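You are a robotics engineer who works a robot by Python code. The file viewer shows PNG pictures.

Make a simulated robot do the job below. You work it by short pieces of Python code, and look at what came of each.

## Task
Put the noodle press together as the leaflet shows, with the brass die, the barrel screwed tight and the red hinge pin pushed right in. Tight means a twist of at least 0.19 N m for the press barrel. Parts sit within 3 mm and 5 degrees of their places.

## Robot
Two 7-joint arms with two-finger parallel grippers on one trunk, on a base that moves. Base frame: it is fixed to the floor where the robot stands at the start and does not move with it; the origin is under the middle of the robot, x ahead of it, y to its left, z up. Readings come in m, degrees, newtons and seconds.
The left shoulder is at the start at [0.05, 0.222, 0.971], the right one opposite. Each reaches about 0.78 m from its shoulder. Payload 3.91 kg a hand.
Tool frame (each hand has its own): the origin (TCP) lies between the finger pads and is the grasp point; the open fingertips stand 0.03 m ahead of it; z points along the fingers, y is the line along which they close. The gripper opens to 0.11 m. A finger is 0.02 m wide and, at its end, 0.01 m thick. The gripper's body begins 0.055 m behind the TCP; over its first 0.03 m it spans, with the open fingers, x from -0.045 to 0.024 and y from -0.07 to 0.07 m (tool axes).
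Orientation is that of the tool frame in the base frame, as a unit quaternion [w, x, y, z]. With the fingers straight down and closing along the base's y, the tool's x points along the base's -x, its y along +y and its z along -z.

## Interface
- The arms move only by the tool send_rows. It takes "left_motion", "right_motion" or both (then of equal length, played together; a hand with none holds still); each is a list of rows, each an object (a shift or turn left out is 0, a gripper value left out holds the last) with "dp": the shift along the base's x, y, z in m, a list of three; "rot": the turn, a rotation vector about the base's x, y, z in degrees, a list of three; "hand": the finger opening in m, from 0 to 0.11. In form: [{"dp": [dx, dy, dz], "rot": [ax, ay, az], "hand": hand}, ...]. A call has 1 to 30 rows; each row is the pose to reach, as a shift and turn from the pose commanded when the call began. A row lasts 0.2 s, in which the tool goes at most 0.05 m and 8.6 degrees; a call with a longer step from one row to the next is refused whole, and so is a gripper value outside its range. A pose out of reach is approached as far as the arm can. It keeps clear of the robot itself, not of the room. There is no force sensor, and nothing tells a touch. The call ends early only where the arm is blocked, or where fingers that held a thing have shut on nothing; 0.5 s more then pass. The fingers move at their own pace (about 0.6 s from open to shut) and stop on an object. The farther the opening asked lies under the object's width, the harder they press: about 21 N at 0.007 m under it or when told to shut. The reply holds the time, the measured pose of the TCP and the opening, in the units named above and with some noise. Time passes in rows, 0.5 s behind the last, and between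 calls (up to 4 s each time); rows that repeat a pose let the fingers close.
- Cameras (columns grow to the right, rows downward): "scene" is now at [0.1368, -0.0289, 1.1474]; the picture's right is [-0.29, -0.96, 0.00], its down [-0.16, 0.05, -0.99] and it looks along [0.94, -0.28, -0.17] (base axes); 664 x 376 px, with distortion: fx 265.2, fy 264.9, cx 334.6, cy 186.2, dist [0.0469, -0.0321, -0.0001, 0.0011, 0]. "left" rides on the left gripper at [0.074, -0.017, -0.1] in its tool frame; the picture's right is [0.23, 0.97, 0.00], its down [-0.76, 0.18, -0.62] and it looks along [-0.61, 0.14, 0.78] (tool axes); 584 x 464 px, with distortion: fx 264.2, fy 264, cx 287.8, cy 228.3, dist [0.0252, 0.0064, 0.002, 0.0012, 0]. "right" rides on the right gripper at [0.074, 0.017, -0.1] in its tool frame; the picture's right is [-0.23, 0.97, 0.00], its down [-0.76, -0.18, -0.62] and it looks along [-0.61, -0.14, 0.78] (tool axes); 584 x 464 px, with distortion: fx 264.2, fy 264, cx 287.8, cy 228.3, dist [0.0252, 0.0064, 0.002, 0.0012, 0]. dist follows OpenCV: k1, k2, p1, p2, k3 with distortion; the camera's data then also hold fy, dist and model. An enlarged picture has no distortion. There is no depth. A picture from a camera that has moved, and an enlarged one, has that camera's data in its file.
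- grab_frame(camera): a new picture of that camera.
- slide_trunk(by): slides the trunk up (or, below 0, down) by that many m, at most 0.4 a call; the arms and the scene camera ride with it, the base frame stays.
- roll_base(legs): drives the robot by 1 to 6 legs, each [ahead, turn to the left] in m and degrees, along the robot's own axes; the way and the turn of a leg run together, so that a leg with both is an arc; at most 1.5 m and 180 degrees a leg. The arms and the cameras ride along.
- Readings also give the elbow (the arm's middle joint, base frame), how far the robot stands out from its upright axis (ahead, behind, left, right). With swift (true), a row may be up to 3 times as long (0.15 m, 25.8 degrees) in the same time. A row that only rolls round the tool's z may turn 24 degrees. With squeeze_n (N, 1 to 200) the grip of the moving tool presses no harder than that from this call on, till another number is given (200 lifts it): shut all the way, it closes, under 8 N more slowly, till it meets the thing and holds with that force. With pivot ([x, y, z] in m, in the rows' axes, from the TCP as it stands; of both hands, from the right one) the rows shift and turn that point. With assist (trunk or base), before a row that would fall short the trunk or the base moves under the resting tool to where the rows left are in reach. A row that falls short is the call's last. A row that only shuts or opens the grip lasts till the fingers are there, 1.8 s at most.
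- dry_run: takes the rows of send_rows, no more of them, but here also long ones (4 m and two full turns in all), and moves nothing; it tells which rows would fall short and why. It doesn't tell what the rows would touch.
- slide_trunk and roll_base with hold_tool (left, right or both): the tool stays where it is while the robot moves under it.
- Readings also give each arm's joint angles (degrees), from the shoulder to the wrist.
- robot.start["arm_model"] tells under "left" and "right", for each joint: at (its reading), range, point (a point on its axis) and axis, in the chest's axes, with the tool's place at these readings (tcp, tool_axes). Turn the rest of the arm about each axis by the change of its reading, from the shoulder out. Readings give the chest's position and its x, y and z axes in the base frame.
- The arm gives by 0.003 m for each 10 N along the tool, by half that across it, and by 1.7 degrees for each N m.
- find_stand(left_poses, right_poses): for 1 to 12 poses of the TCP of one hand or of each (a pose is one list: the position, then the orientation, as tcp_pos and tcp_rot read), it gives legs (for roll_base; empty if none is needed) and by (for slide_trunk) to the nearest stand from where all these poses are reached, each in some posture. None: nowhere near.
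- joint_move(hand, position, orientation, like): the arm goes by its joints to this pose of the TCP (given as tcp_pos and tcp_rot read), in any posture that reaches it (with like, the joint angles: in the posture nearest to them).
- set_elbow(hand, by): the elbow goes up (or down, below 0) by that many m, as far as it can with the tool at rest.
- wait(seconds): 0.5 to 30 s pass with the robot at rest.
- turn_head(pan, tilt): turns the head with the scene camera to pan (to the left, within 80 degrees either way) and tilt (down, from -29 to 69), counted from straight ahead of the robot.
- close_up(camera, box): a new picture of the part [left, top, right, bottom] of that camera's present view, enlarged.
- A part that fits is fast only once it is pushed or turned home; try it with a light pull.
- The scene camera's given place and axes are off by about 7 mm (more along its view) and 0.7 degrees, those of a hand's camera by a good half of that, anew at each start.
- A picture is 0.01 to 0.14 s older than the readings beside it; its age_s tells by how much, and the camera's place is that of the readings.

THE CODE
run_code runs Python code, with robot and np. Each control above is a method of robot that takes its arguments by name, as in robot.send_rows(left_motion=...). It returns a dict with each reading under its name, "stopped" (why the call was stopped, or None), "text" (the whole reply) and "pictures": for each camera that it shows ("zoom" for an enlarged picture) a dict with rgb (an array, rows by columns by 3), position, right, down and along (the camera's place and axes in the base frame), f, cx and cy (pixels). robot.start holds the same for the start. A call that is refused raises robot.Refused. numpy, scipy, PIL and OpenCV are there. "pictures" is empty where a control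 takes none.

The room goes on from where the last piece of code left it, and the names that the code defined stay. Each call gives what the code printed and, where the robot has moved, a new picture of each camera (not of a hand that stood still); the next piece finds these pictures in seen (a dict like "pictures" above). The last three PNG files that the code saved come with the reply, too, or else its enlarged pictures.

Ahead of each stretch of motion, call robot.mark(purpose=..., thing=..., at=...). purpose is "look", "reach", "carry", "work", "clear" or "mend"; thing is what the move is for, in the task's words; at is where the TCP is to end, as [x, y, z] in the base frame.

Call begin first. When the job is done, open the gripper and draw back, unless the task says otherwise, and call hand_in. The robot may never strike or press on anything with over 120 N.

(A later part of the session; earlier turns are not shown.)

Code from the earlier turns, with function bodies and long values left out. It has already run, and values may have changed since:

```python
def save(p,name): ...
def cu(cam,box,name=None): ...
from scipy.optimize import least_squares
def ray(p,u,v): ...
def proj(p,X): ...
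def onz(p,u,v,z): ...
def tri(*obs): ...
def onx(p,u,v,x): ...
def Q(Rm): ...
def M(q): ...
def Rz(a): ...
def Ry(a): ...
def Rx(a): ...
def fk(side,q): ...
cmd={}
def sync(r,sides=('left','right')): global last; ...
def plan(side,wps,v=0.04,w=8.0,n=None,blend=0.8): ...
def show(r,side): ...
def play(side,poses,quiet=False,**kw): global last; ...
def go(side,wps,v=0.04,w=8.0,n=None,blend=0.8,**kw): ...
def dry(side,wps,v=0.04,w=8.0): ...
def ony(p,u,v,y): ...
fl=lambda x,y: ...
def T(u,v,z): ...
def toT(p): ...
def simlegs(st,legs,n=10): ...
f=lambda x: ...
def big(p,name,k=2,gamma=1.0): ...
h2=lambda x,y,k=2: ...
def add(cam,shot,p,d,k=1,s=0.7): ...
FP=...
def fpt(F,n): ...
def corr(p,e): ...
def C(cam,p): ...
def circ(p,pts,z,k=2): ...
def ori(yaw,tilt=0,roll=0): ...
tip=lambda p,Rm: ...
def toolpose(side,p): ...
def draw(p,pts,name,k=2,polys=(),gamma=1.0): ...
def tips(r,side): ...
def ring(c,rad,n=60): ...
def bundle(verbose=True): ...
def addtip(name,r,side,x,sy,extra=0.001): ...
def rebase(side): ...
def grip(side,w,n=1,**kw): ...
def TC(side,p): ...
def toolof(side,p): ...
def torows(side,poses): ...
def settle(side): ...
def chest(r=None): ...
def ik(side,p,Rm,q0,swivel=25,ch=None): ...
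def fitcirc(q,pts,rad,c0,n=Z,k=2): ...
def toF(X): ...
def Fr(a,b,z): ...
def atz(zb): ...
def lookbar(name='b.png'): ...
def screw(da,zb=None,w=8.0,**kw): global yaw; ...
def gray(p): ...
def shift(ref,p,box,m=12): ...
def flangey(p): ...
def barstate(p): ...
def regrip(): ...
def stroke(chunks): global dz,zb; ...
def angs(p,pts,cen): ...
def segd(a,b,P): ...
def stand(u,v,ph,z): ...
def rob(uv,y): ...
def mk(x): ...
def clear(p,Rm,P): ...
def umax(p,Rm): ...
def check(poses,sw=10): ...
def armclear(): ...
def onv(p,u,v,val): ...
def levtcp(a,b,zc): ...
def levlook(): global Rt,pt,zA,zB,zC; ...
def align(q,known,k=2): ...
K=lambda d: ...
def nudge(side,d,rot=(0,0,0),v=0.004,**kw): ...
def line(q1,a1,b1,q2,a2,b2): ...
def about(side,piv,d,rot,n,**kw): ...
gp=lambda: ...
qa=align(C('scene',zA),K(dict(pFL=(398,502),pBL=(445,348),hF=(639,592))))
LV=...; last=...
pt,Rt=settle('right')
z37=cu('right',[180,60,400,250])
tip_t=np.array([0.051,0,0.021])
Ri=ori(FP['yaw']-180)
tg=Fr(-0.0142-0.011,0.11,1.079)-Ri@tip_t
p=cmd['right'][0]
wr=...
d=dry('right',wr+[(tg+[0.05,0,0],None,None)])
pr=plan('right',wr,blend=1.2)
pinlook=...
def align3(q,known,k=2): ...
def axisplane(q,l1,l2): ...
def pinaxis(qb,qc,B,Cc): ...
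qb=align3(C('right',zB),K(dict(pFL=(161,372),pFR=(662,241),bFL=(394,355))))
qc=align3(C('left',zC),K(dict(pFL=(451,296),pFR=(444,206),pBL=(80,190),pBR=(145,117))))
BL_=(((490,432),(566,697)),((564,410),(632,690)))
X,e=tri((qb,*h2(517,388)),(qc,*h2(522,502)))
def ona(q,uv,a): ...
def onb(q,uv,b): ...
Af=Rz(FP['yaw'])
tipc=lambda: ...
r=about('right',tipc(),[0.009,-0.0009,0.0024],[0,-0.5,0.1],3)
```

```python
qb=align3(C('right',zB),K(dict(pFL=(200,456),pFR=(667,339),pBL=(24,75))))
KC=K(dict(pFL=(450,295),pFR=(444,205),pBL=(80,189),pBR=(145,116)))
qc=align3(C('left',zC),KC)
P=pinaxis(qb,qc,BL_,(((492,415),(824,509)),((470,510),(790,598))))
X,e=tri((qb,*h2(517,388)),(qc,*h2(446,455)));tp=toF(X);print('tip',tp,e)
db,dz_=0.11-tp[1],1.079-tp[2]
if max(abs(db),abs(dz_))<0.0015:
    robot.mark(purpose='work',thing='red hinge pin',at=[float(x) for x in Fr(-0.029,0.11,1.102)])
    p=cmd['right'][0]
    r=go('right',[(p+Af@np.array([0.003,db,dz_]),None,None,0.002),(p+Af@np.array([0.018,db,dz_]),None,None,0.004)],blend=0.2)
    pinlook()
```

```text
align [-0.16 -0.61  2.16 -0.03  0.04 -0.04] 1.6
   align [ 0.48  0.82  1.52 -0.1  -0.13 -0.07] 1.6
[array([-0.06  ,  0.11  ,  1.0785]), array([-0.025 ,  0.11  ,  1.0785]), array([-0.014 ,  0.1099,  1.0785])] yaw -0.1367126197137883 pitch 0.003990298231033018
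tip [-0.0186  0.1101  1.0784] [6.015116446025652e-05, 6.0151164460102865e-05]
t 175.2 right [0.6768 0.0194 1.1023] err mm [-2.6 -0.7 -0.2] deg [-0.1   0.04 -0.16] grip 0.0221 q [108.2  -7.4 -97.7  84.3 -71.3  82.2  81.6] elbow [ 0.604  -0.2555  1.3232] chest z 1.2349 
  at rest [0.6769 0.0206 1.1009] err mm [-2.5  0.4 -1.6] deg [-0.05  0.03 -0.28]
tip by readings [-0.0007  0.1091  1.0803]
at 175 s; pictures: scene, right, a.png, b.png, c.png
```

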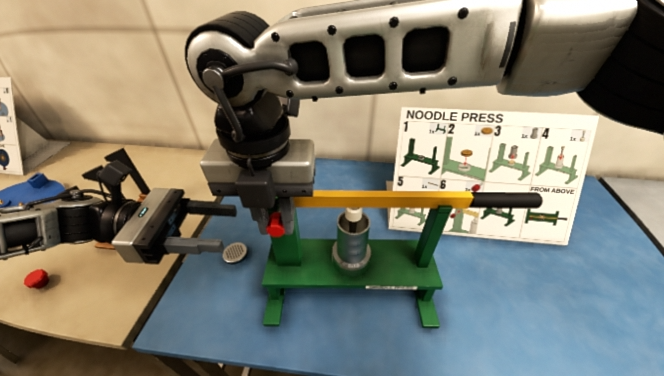

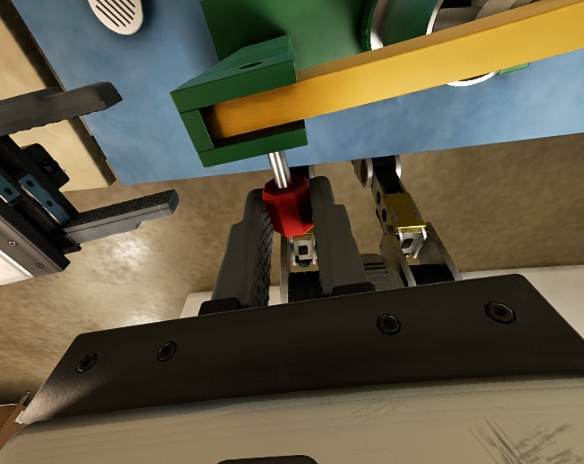

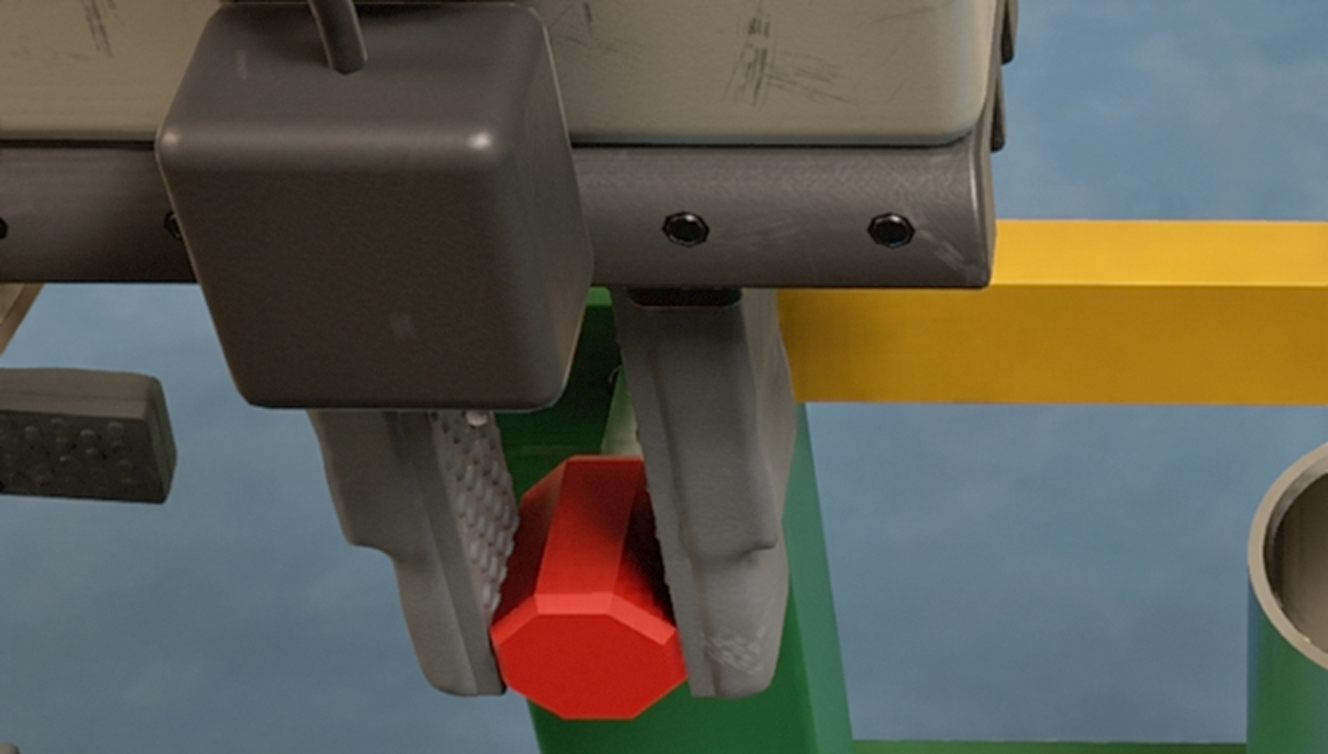

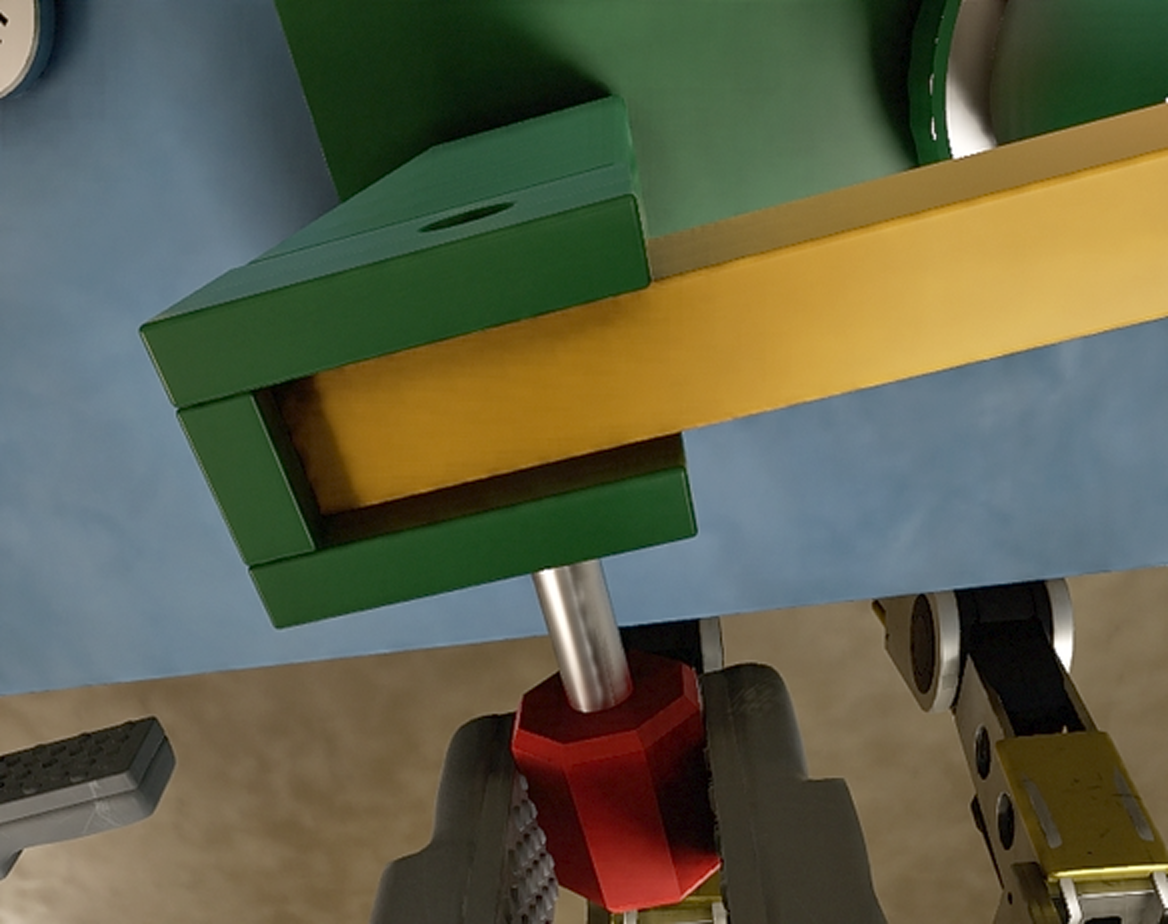

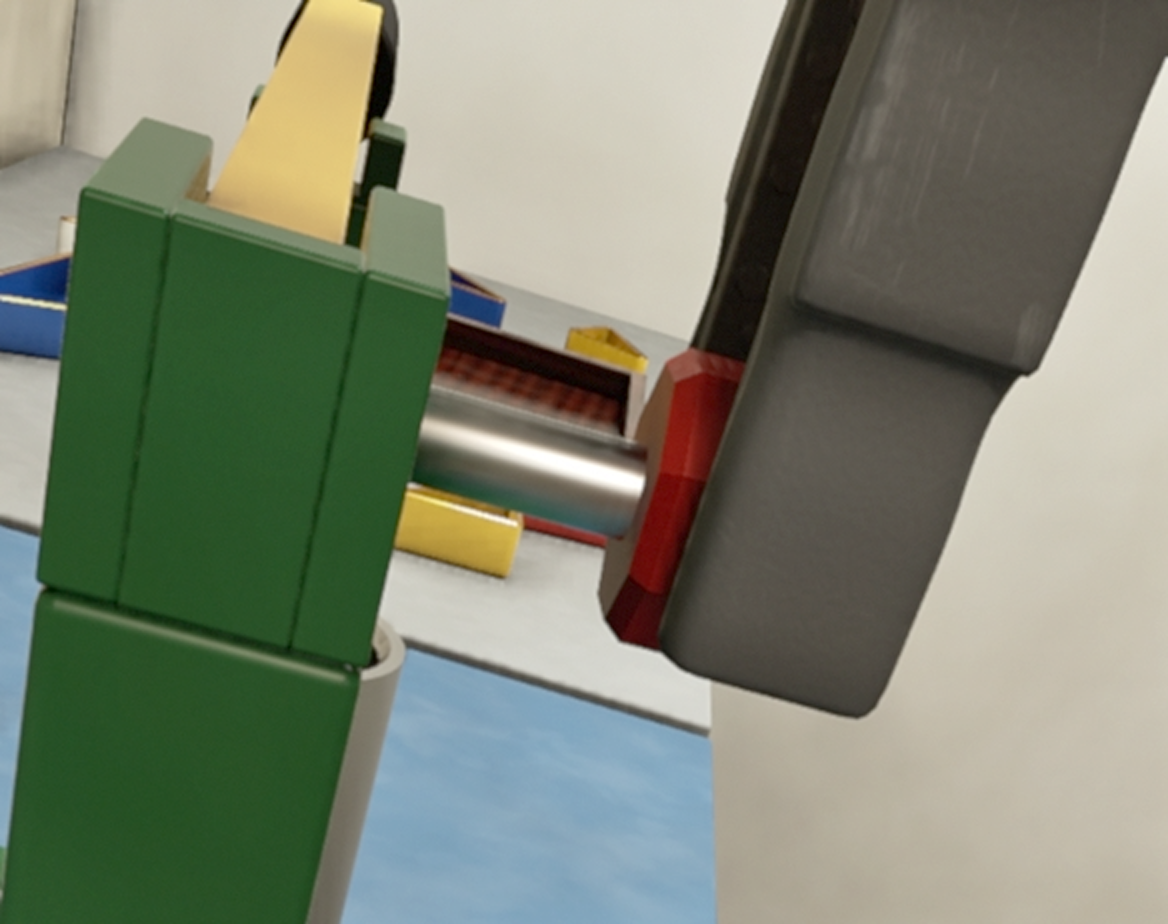

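```python
qc=align3(C('left',zC),KC);hf=onb(qc,(630,490),0.11);print(hf,onb(qc,(690,350),0.106))
r=nudge('right',[0.0215,0,0],v=0.004)
pinlook()
```

```text
align [ 0.4   0.76  1.56 -0.1  -0.13 -0.07] 1.5
[-0.0361  0.11    1.0797] [-0.0383  0.106   1.0909]
t 176.9 right [0.6996 0.0182 1.1009] err mm [-1.2 -1.  -1.6] deg [-0.1   0.04 -0.16] grip 0.0221 q [107.3  -8.4 -98.1  79.  -71.4  83.2  77.5] elbow [ 0.6029 -0.2533  1.3179] chest z 1.2349 
  at rest [0.699  0.0187 1.1012] err mm [-1.9 -0.5 -1.3] deg [-0.04  0.14 -0.24]
tip by readings [0.0214 0.1082 1.0805]
at 177 s; pictures: scene, right, a.png, b.png, c.png
```

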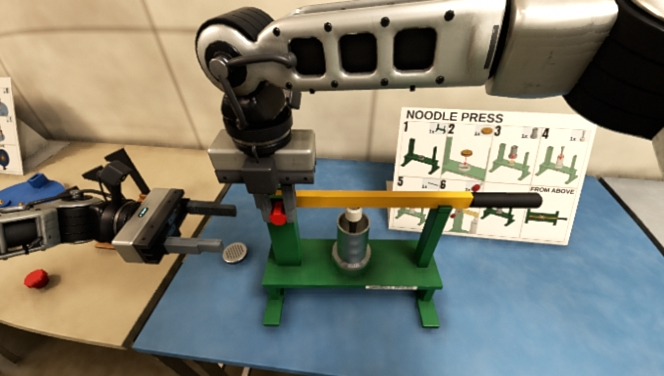

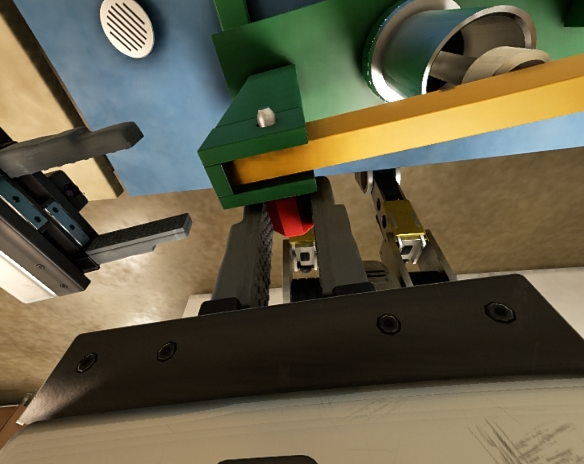

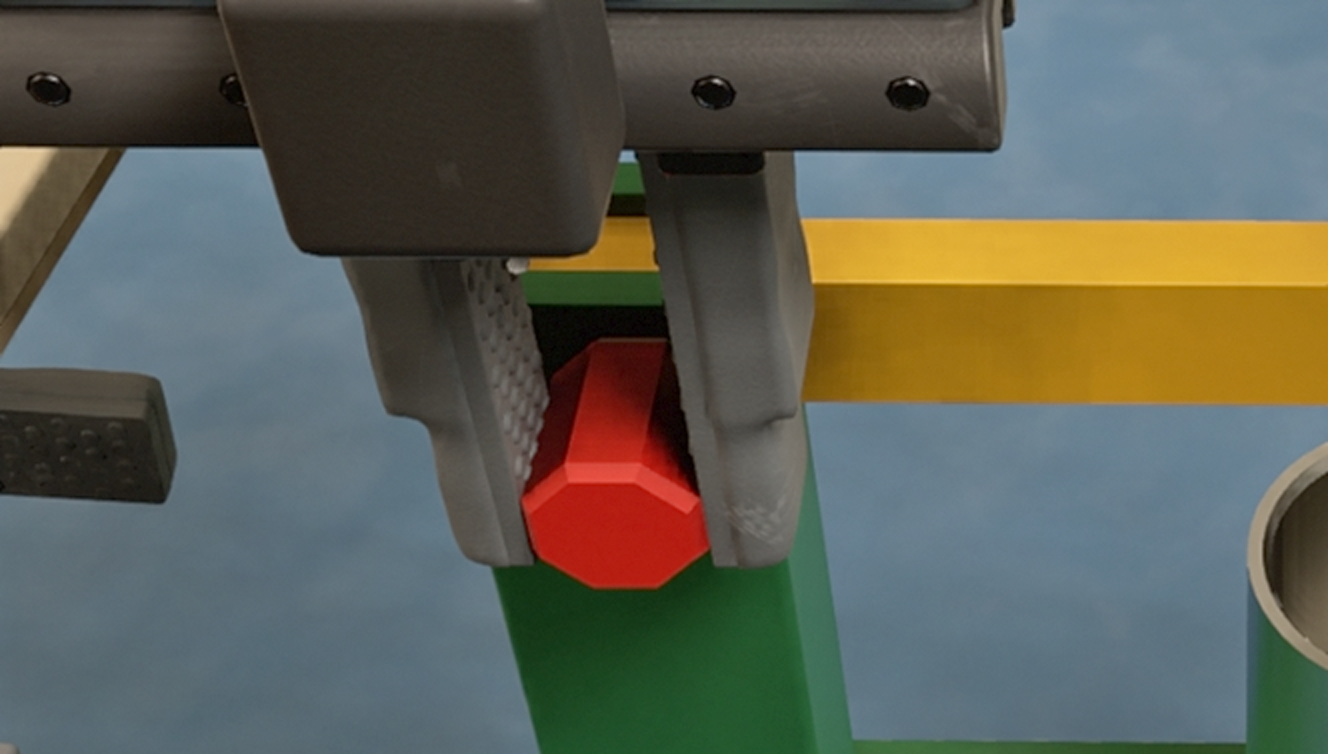

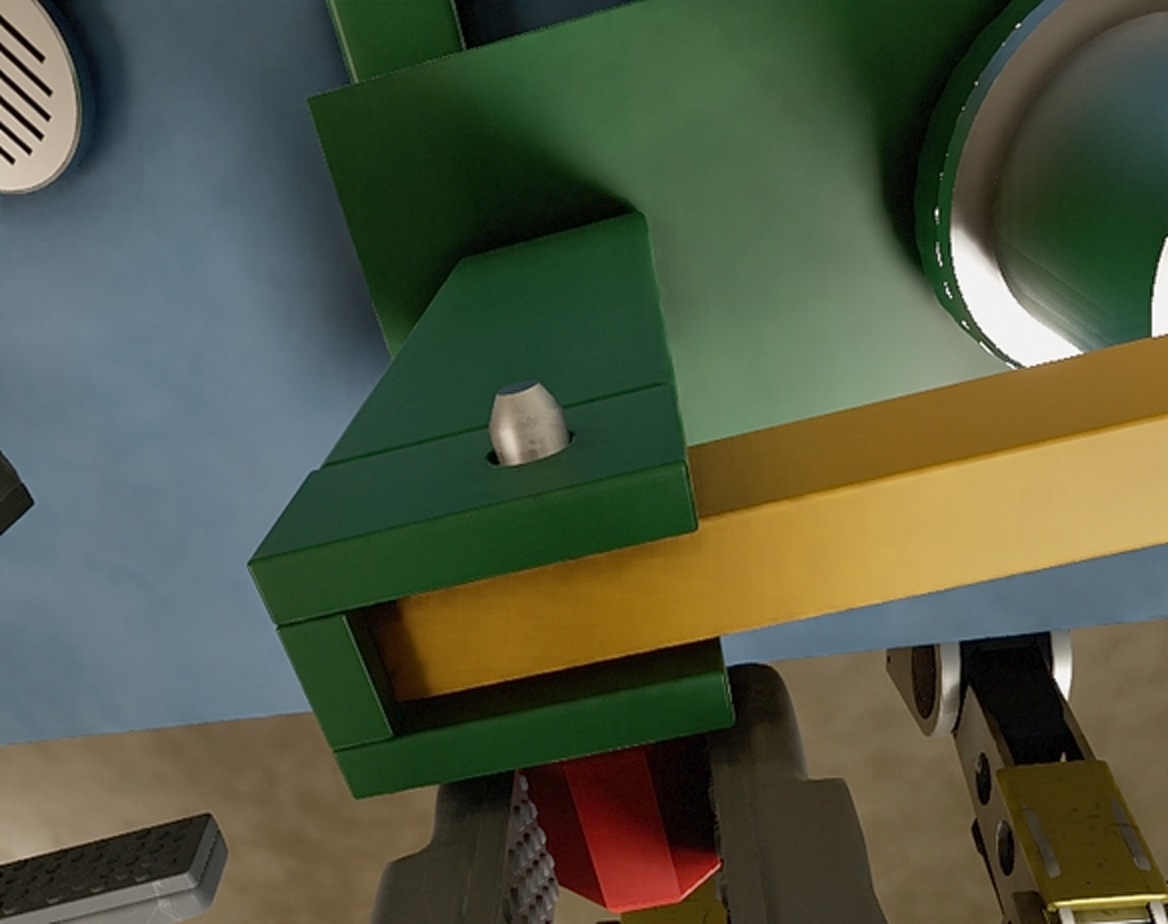

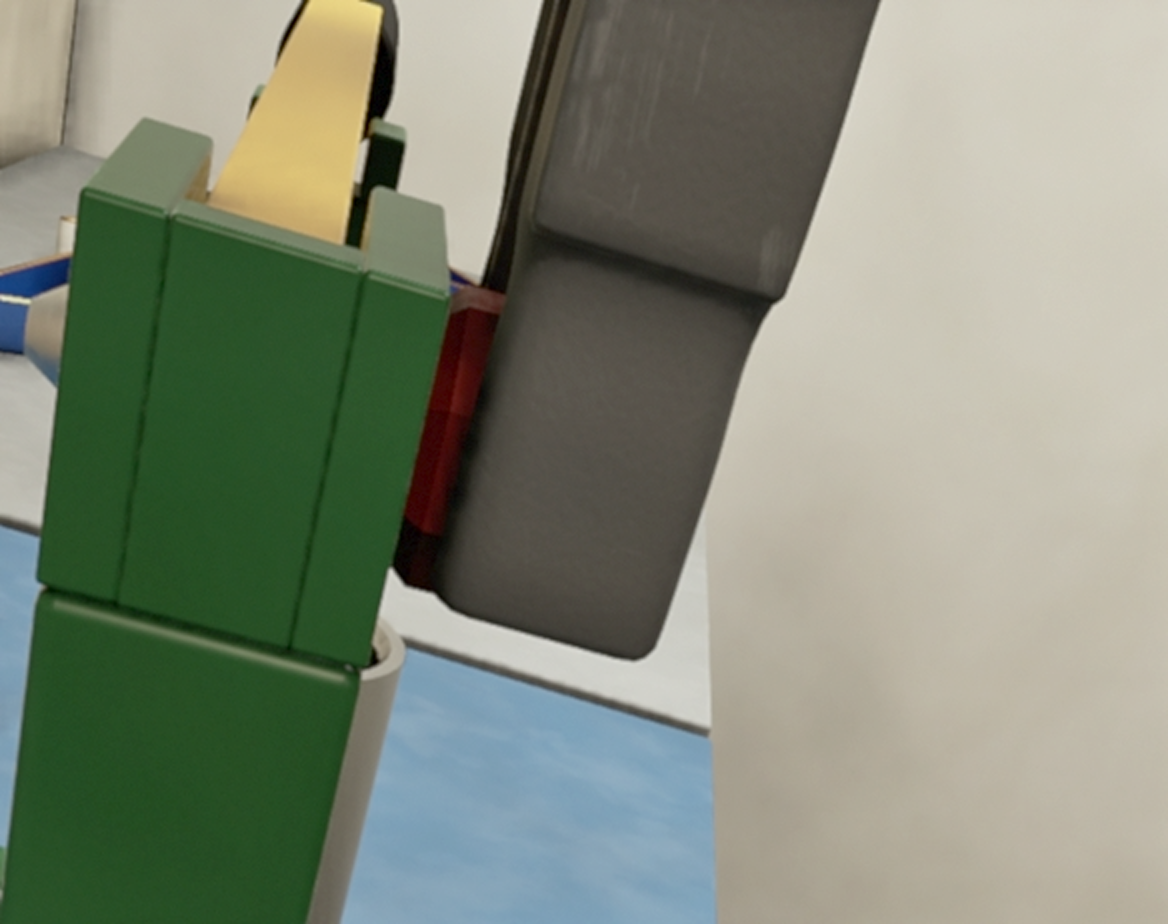

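```python
zC0=zC;zB0=zB
def pinstate():
    a=shift(zC0,zC,(60,85,215,175),m=20);b=shift(zC0,zC,(205,195,232,275),m=20);c=shift(zC0,zC,(300,270,360,340),m=20)
    d=shift(zB0,zB,(115,275,210,405),m=20);e=shift(zB0,zB,(275,420,365,460),m=20)
    print('  side: post',a.round(1),'head',b.round(1),'finger',c.round(1),'| top: post',d.round(1),'head',e.round(1))
r=nudge('right',[0.002,0,0],v=0.001)
pinlook();pinstate()
```

```text
t 177.8 right [0.6996 0.0188 1.1023] err mm [-3.2 -0.3 -0.2] deg [-0.1   0.27 -0.27] grip 0.0221 q [107.2  -8.7 -98.1  78.2 -71.3  83.4  77. ] elbow [ 0.6033 -0.2531  1.316 ] chest z 1.2349 
  at rest [0.699  0.0209 1.1026] err mm [-3.9  1.8  0.1] deg [-0.18  0.31 -0.17]
tip by readings [0.0212 0.1104 1.0818]
  side: post [-2.   0.7  1. ] head [-3.3 -1.1  0.9] finger [-6.  -0.8  1. ] | top: post [5.7 3.  1. ] head [ 0.  -0.1  1. ]
at 178 s; pictures: scene, a.png, b.png, c.png
```

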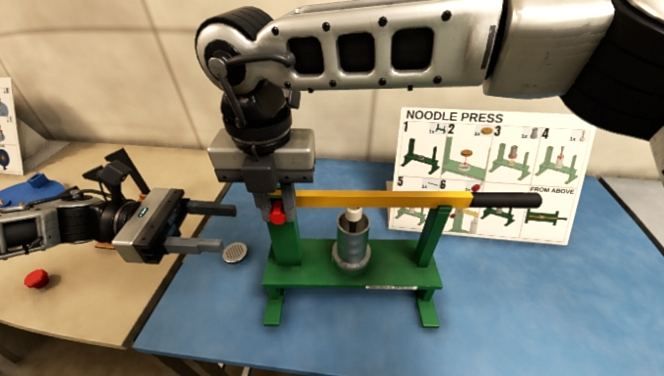

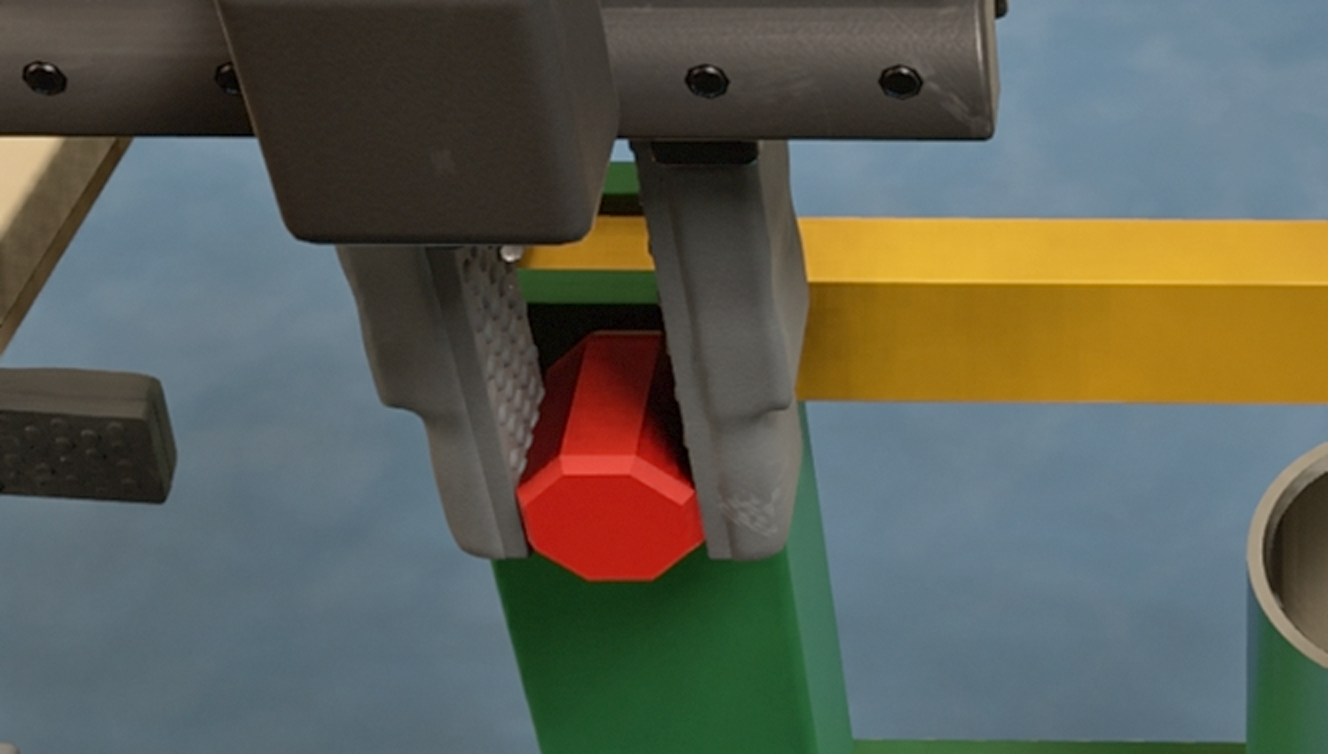

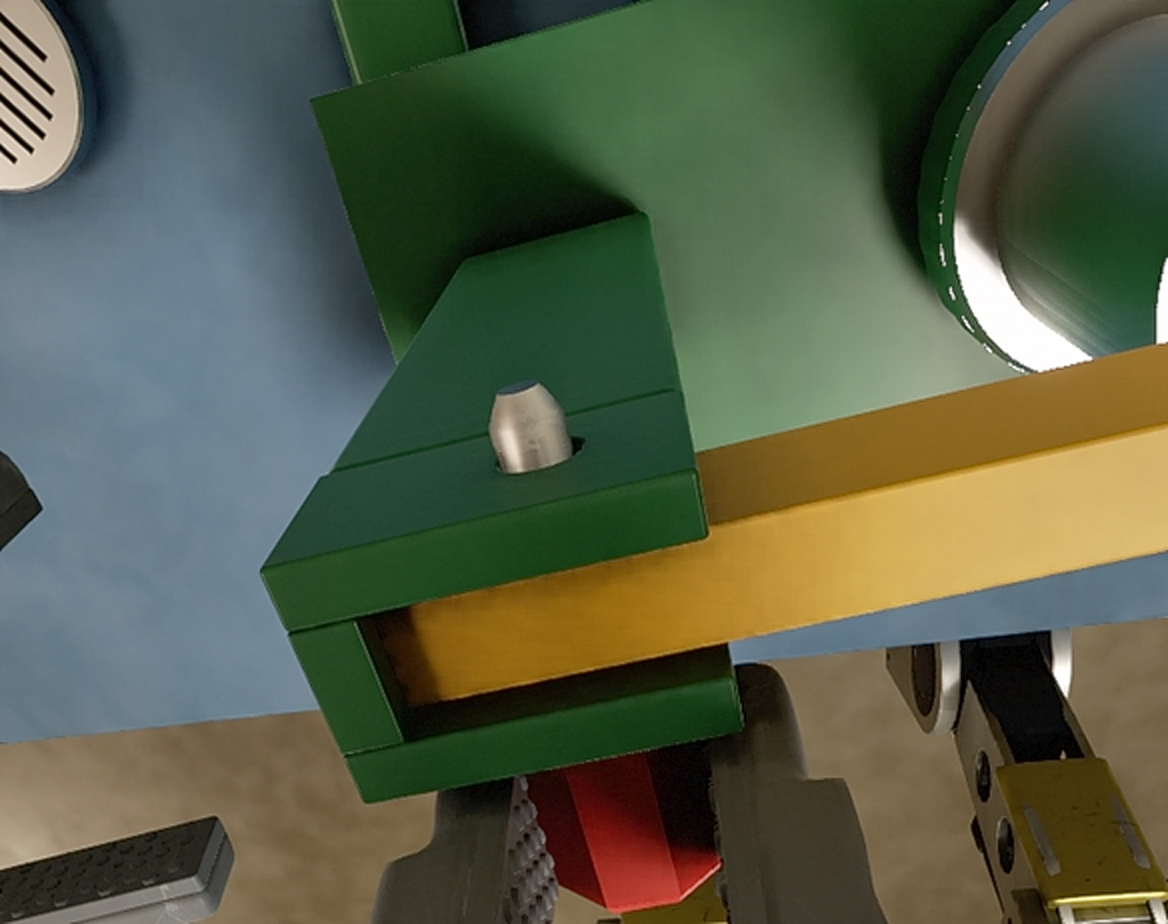

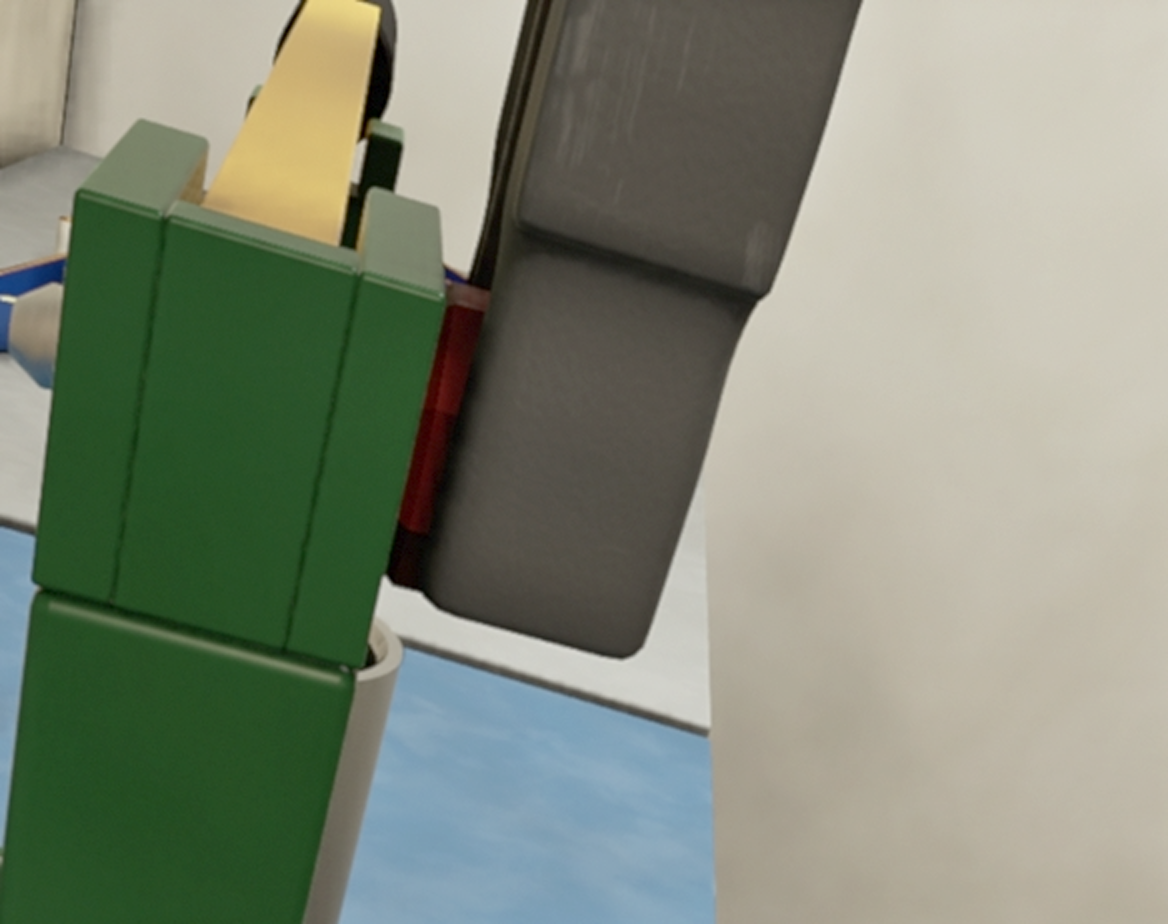

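```python
print('shaft',onb(qc,(446,455),0.11)[0]-onb(qc,(808,553),0.11)[0])
qb=align3(C('right',zB),K(dict(pFL=(366,804),pFR=(745,728),pBL=(259,572),pBR=(697,469))))
qc2=align3(C('left',zC),K(dict(pFL=(446,296),pFR=(440,206),pBL=(76,190),pBR=(141,117))))
X,e=tri((qb,*h2(517,388)),(qc2,*h2(11,322)));print('tip',toF(X),e)
r=nudge('right',[-0.003,0,0],v=0.001)
pinlook();pinstate()
```

```text
shaft 0.035694184268285314
   align [ 0.4  -1.03  1.4   0.01 -0.04  0.13] 0.6
   align [ 0.19  0.87  1.52 -0.09 -0.1  -0.06] 1.4
tip [0.0215 0.1105 1.0796] [0.00011286362844684363, 0.00011286362844708817]
t 178.9 right [0.699  0.0199 1.1023] err mm [-0.8  0.7 -0.2] deg [-0.1   0.16 -0.16] grip 0.0221 q [107.3  -8.5 -98.1  78.9 -71.4  83.2  77.6] elbow [ 0.6046 -0.2514  1.3202] chest z 1.2349 
  at rest [0.7003 0.0205 1.1018] err mm [ 0.4  1.3 -0.7] deg [-0.09  0.16 -0.32]
tip by readings [0.0226 0.11   1.0811]
  side: post [0.1 0.2 1. ] head [1.8 0.2 1. ] finger [2.8 1.2 1. ] | top: post [ 3.  -2.5  1. ] head [ 0. -0.  1.]
at 179 s; pictures: scene, a.png, b.png, c.png
```

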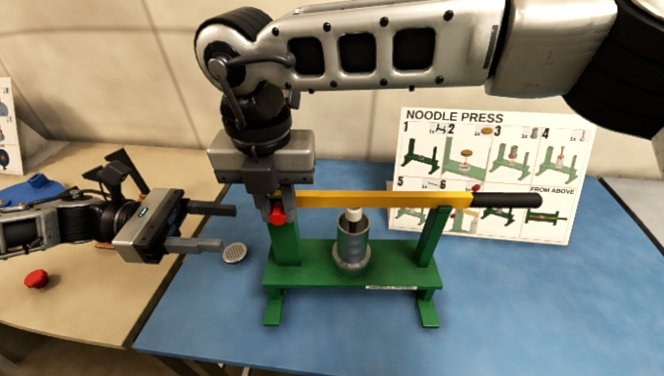

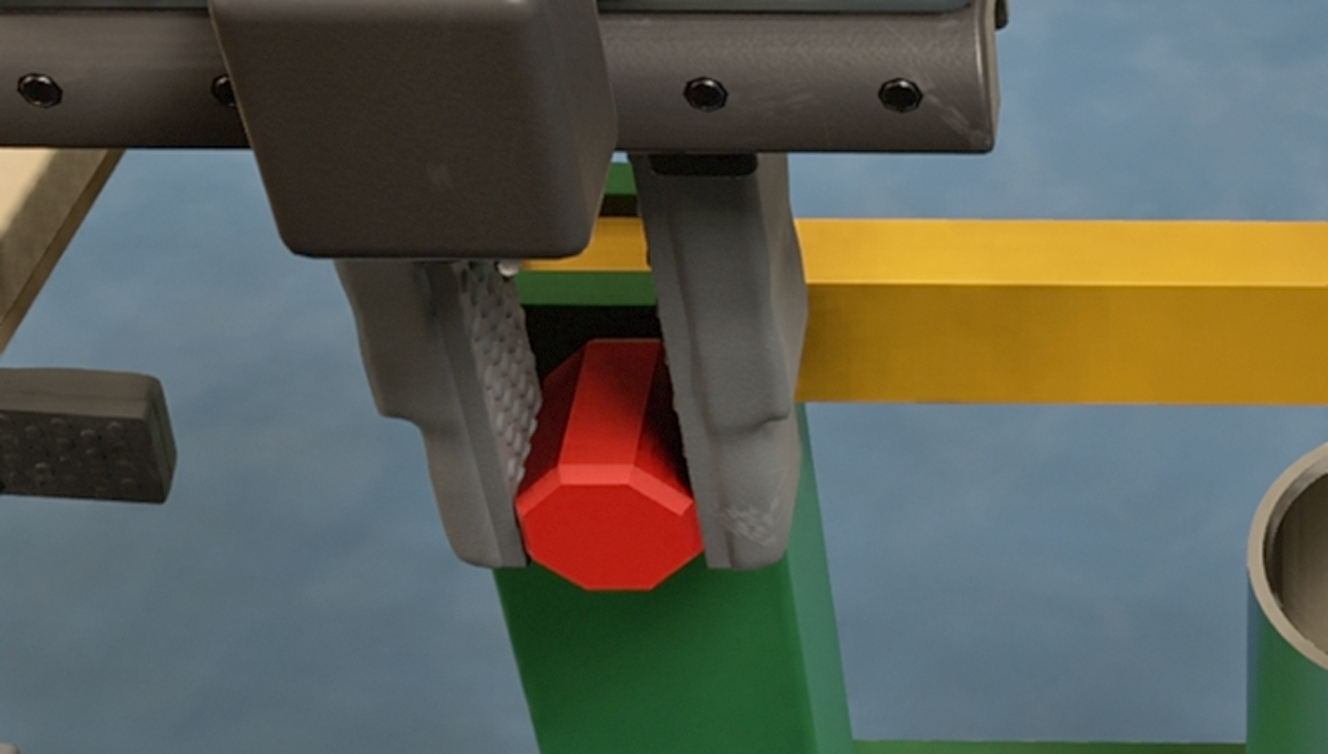

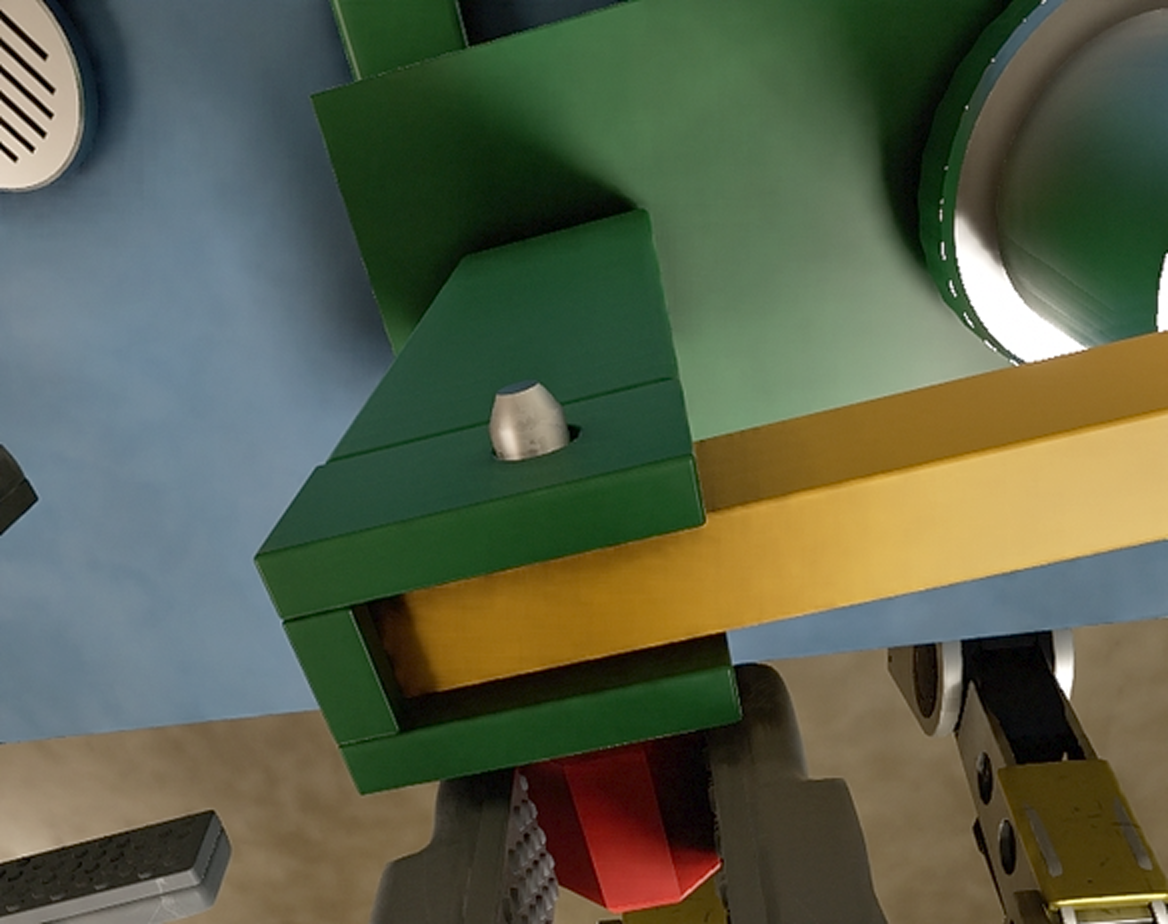

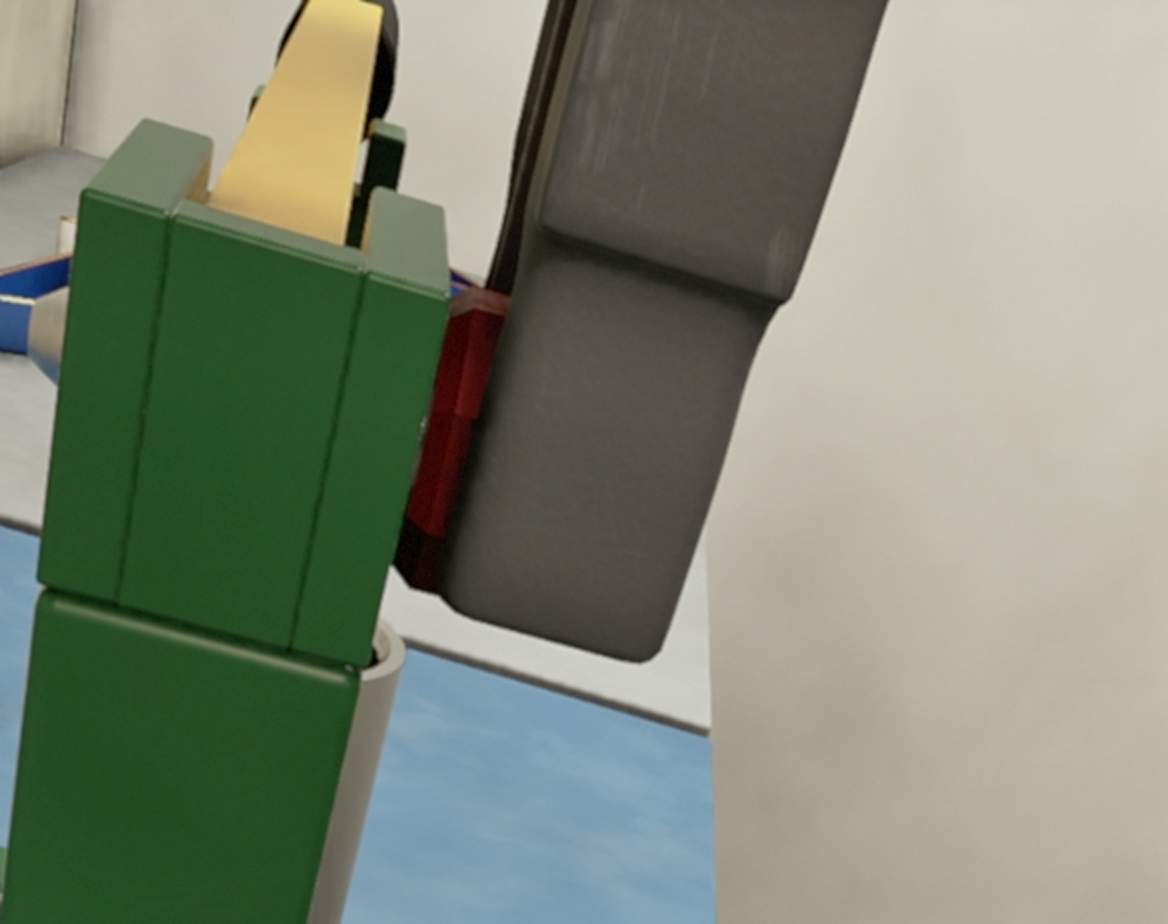

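```python
import inspect
print(cmd)
print({k:last[k] for k in last if k not in('pictures','text')})
pinlook();pinstate()
```

```text
{'left': [array([0.7135, 0.1345, 1.04  ]), array([[-0.0037, -0.9991, -0.0424],
       [-0.0871,  0.0426, -0.9953],
       [ 0.9962,  0.    , -0.0872]]), 0.06], 'right': [array([0.6998, 0.0192, 1.1025]), array([[ 0.9991, -0.0413,  0.0087],
       [-0.0413, -0.9991, -0.0004],
       [ 0.0087,  0.    , -1.    ]]), 0.0]}
{'stopped': None, 't': 178.9, 'left_tcp_pos': [0.7132, 0.1314, 1.0407], 'left_tcp_rot': [-0.487, -0.512, 0.53, -0.467], 'left_grip_width': 0.059, 'left_joint angles': [59.8, 80.9, -91.3, 102.3, 0.0, 59.3, -120.9], 'left_elbow': [0.5054, 0.4487, 1.2033], 'right_tcp_pos': [0.699, 0.0199, 1.1023], 'right_tcp_rot': [0.001, 1.0, -0.022, 0.003], 'right_grip_width': 0.0221, 'right_joint angles': [107.3, -8.5, -98.1, 78.9, -71.4, 83.2, 77.6], 'right_elbow': [0.6046, -0.2514, 1.3202], "right joints allow a turn about the tool's z of": [100.0, -250.0], 'trunk travel left (down, up)': [-0.477, 0.005], 'robot x, y, heading': [0.3068, -0.0373, -10.0], 'stands out': [0.475, 0.293, 0.57, 0.293], 'chest position': [0.3101, -0.0379, 1.2349], 'chest axes': [[0.9844, -0.1758, 0.0001], [0.1758, 0.9844, 0.0], [-0.0001, 0.0, 1.0]], 'head pan, tilt': [8.1, 42.1]}
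  at rest [0.7003 0.0205 1.1018] err mm [ 0.4  1.3 -0.7] deg [-0.09  0.16 -0.32]
tip by readings [0.0226 0.11   1.0811]
  side: post [0.1 0.2 1. ] head [1.8 0.2 1. ] finger [2.8 1.2 1. ] | top: post [ 3.  -2.5  1. ] head [ 0. -0.  1.]
at 179 s; pictures: a.png, b.png, c.png
```

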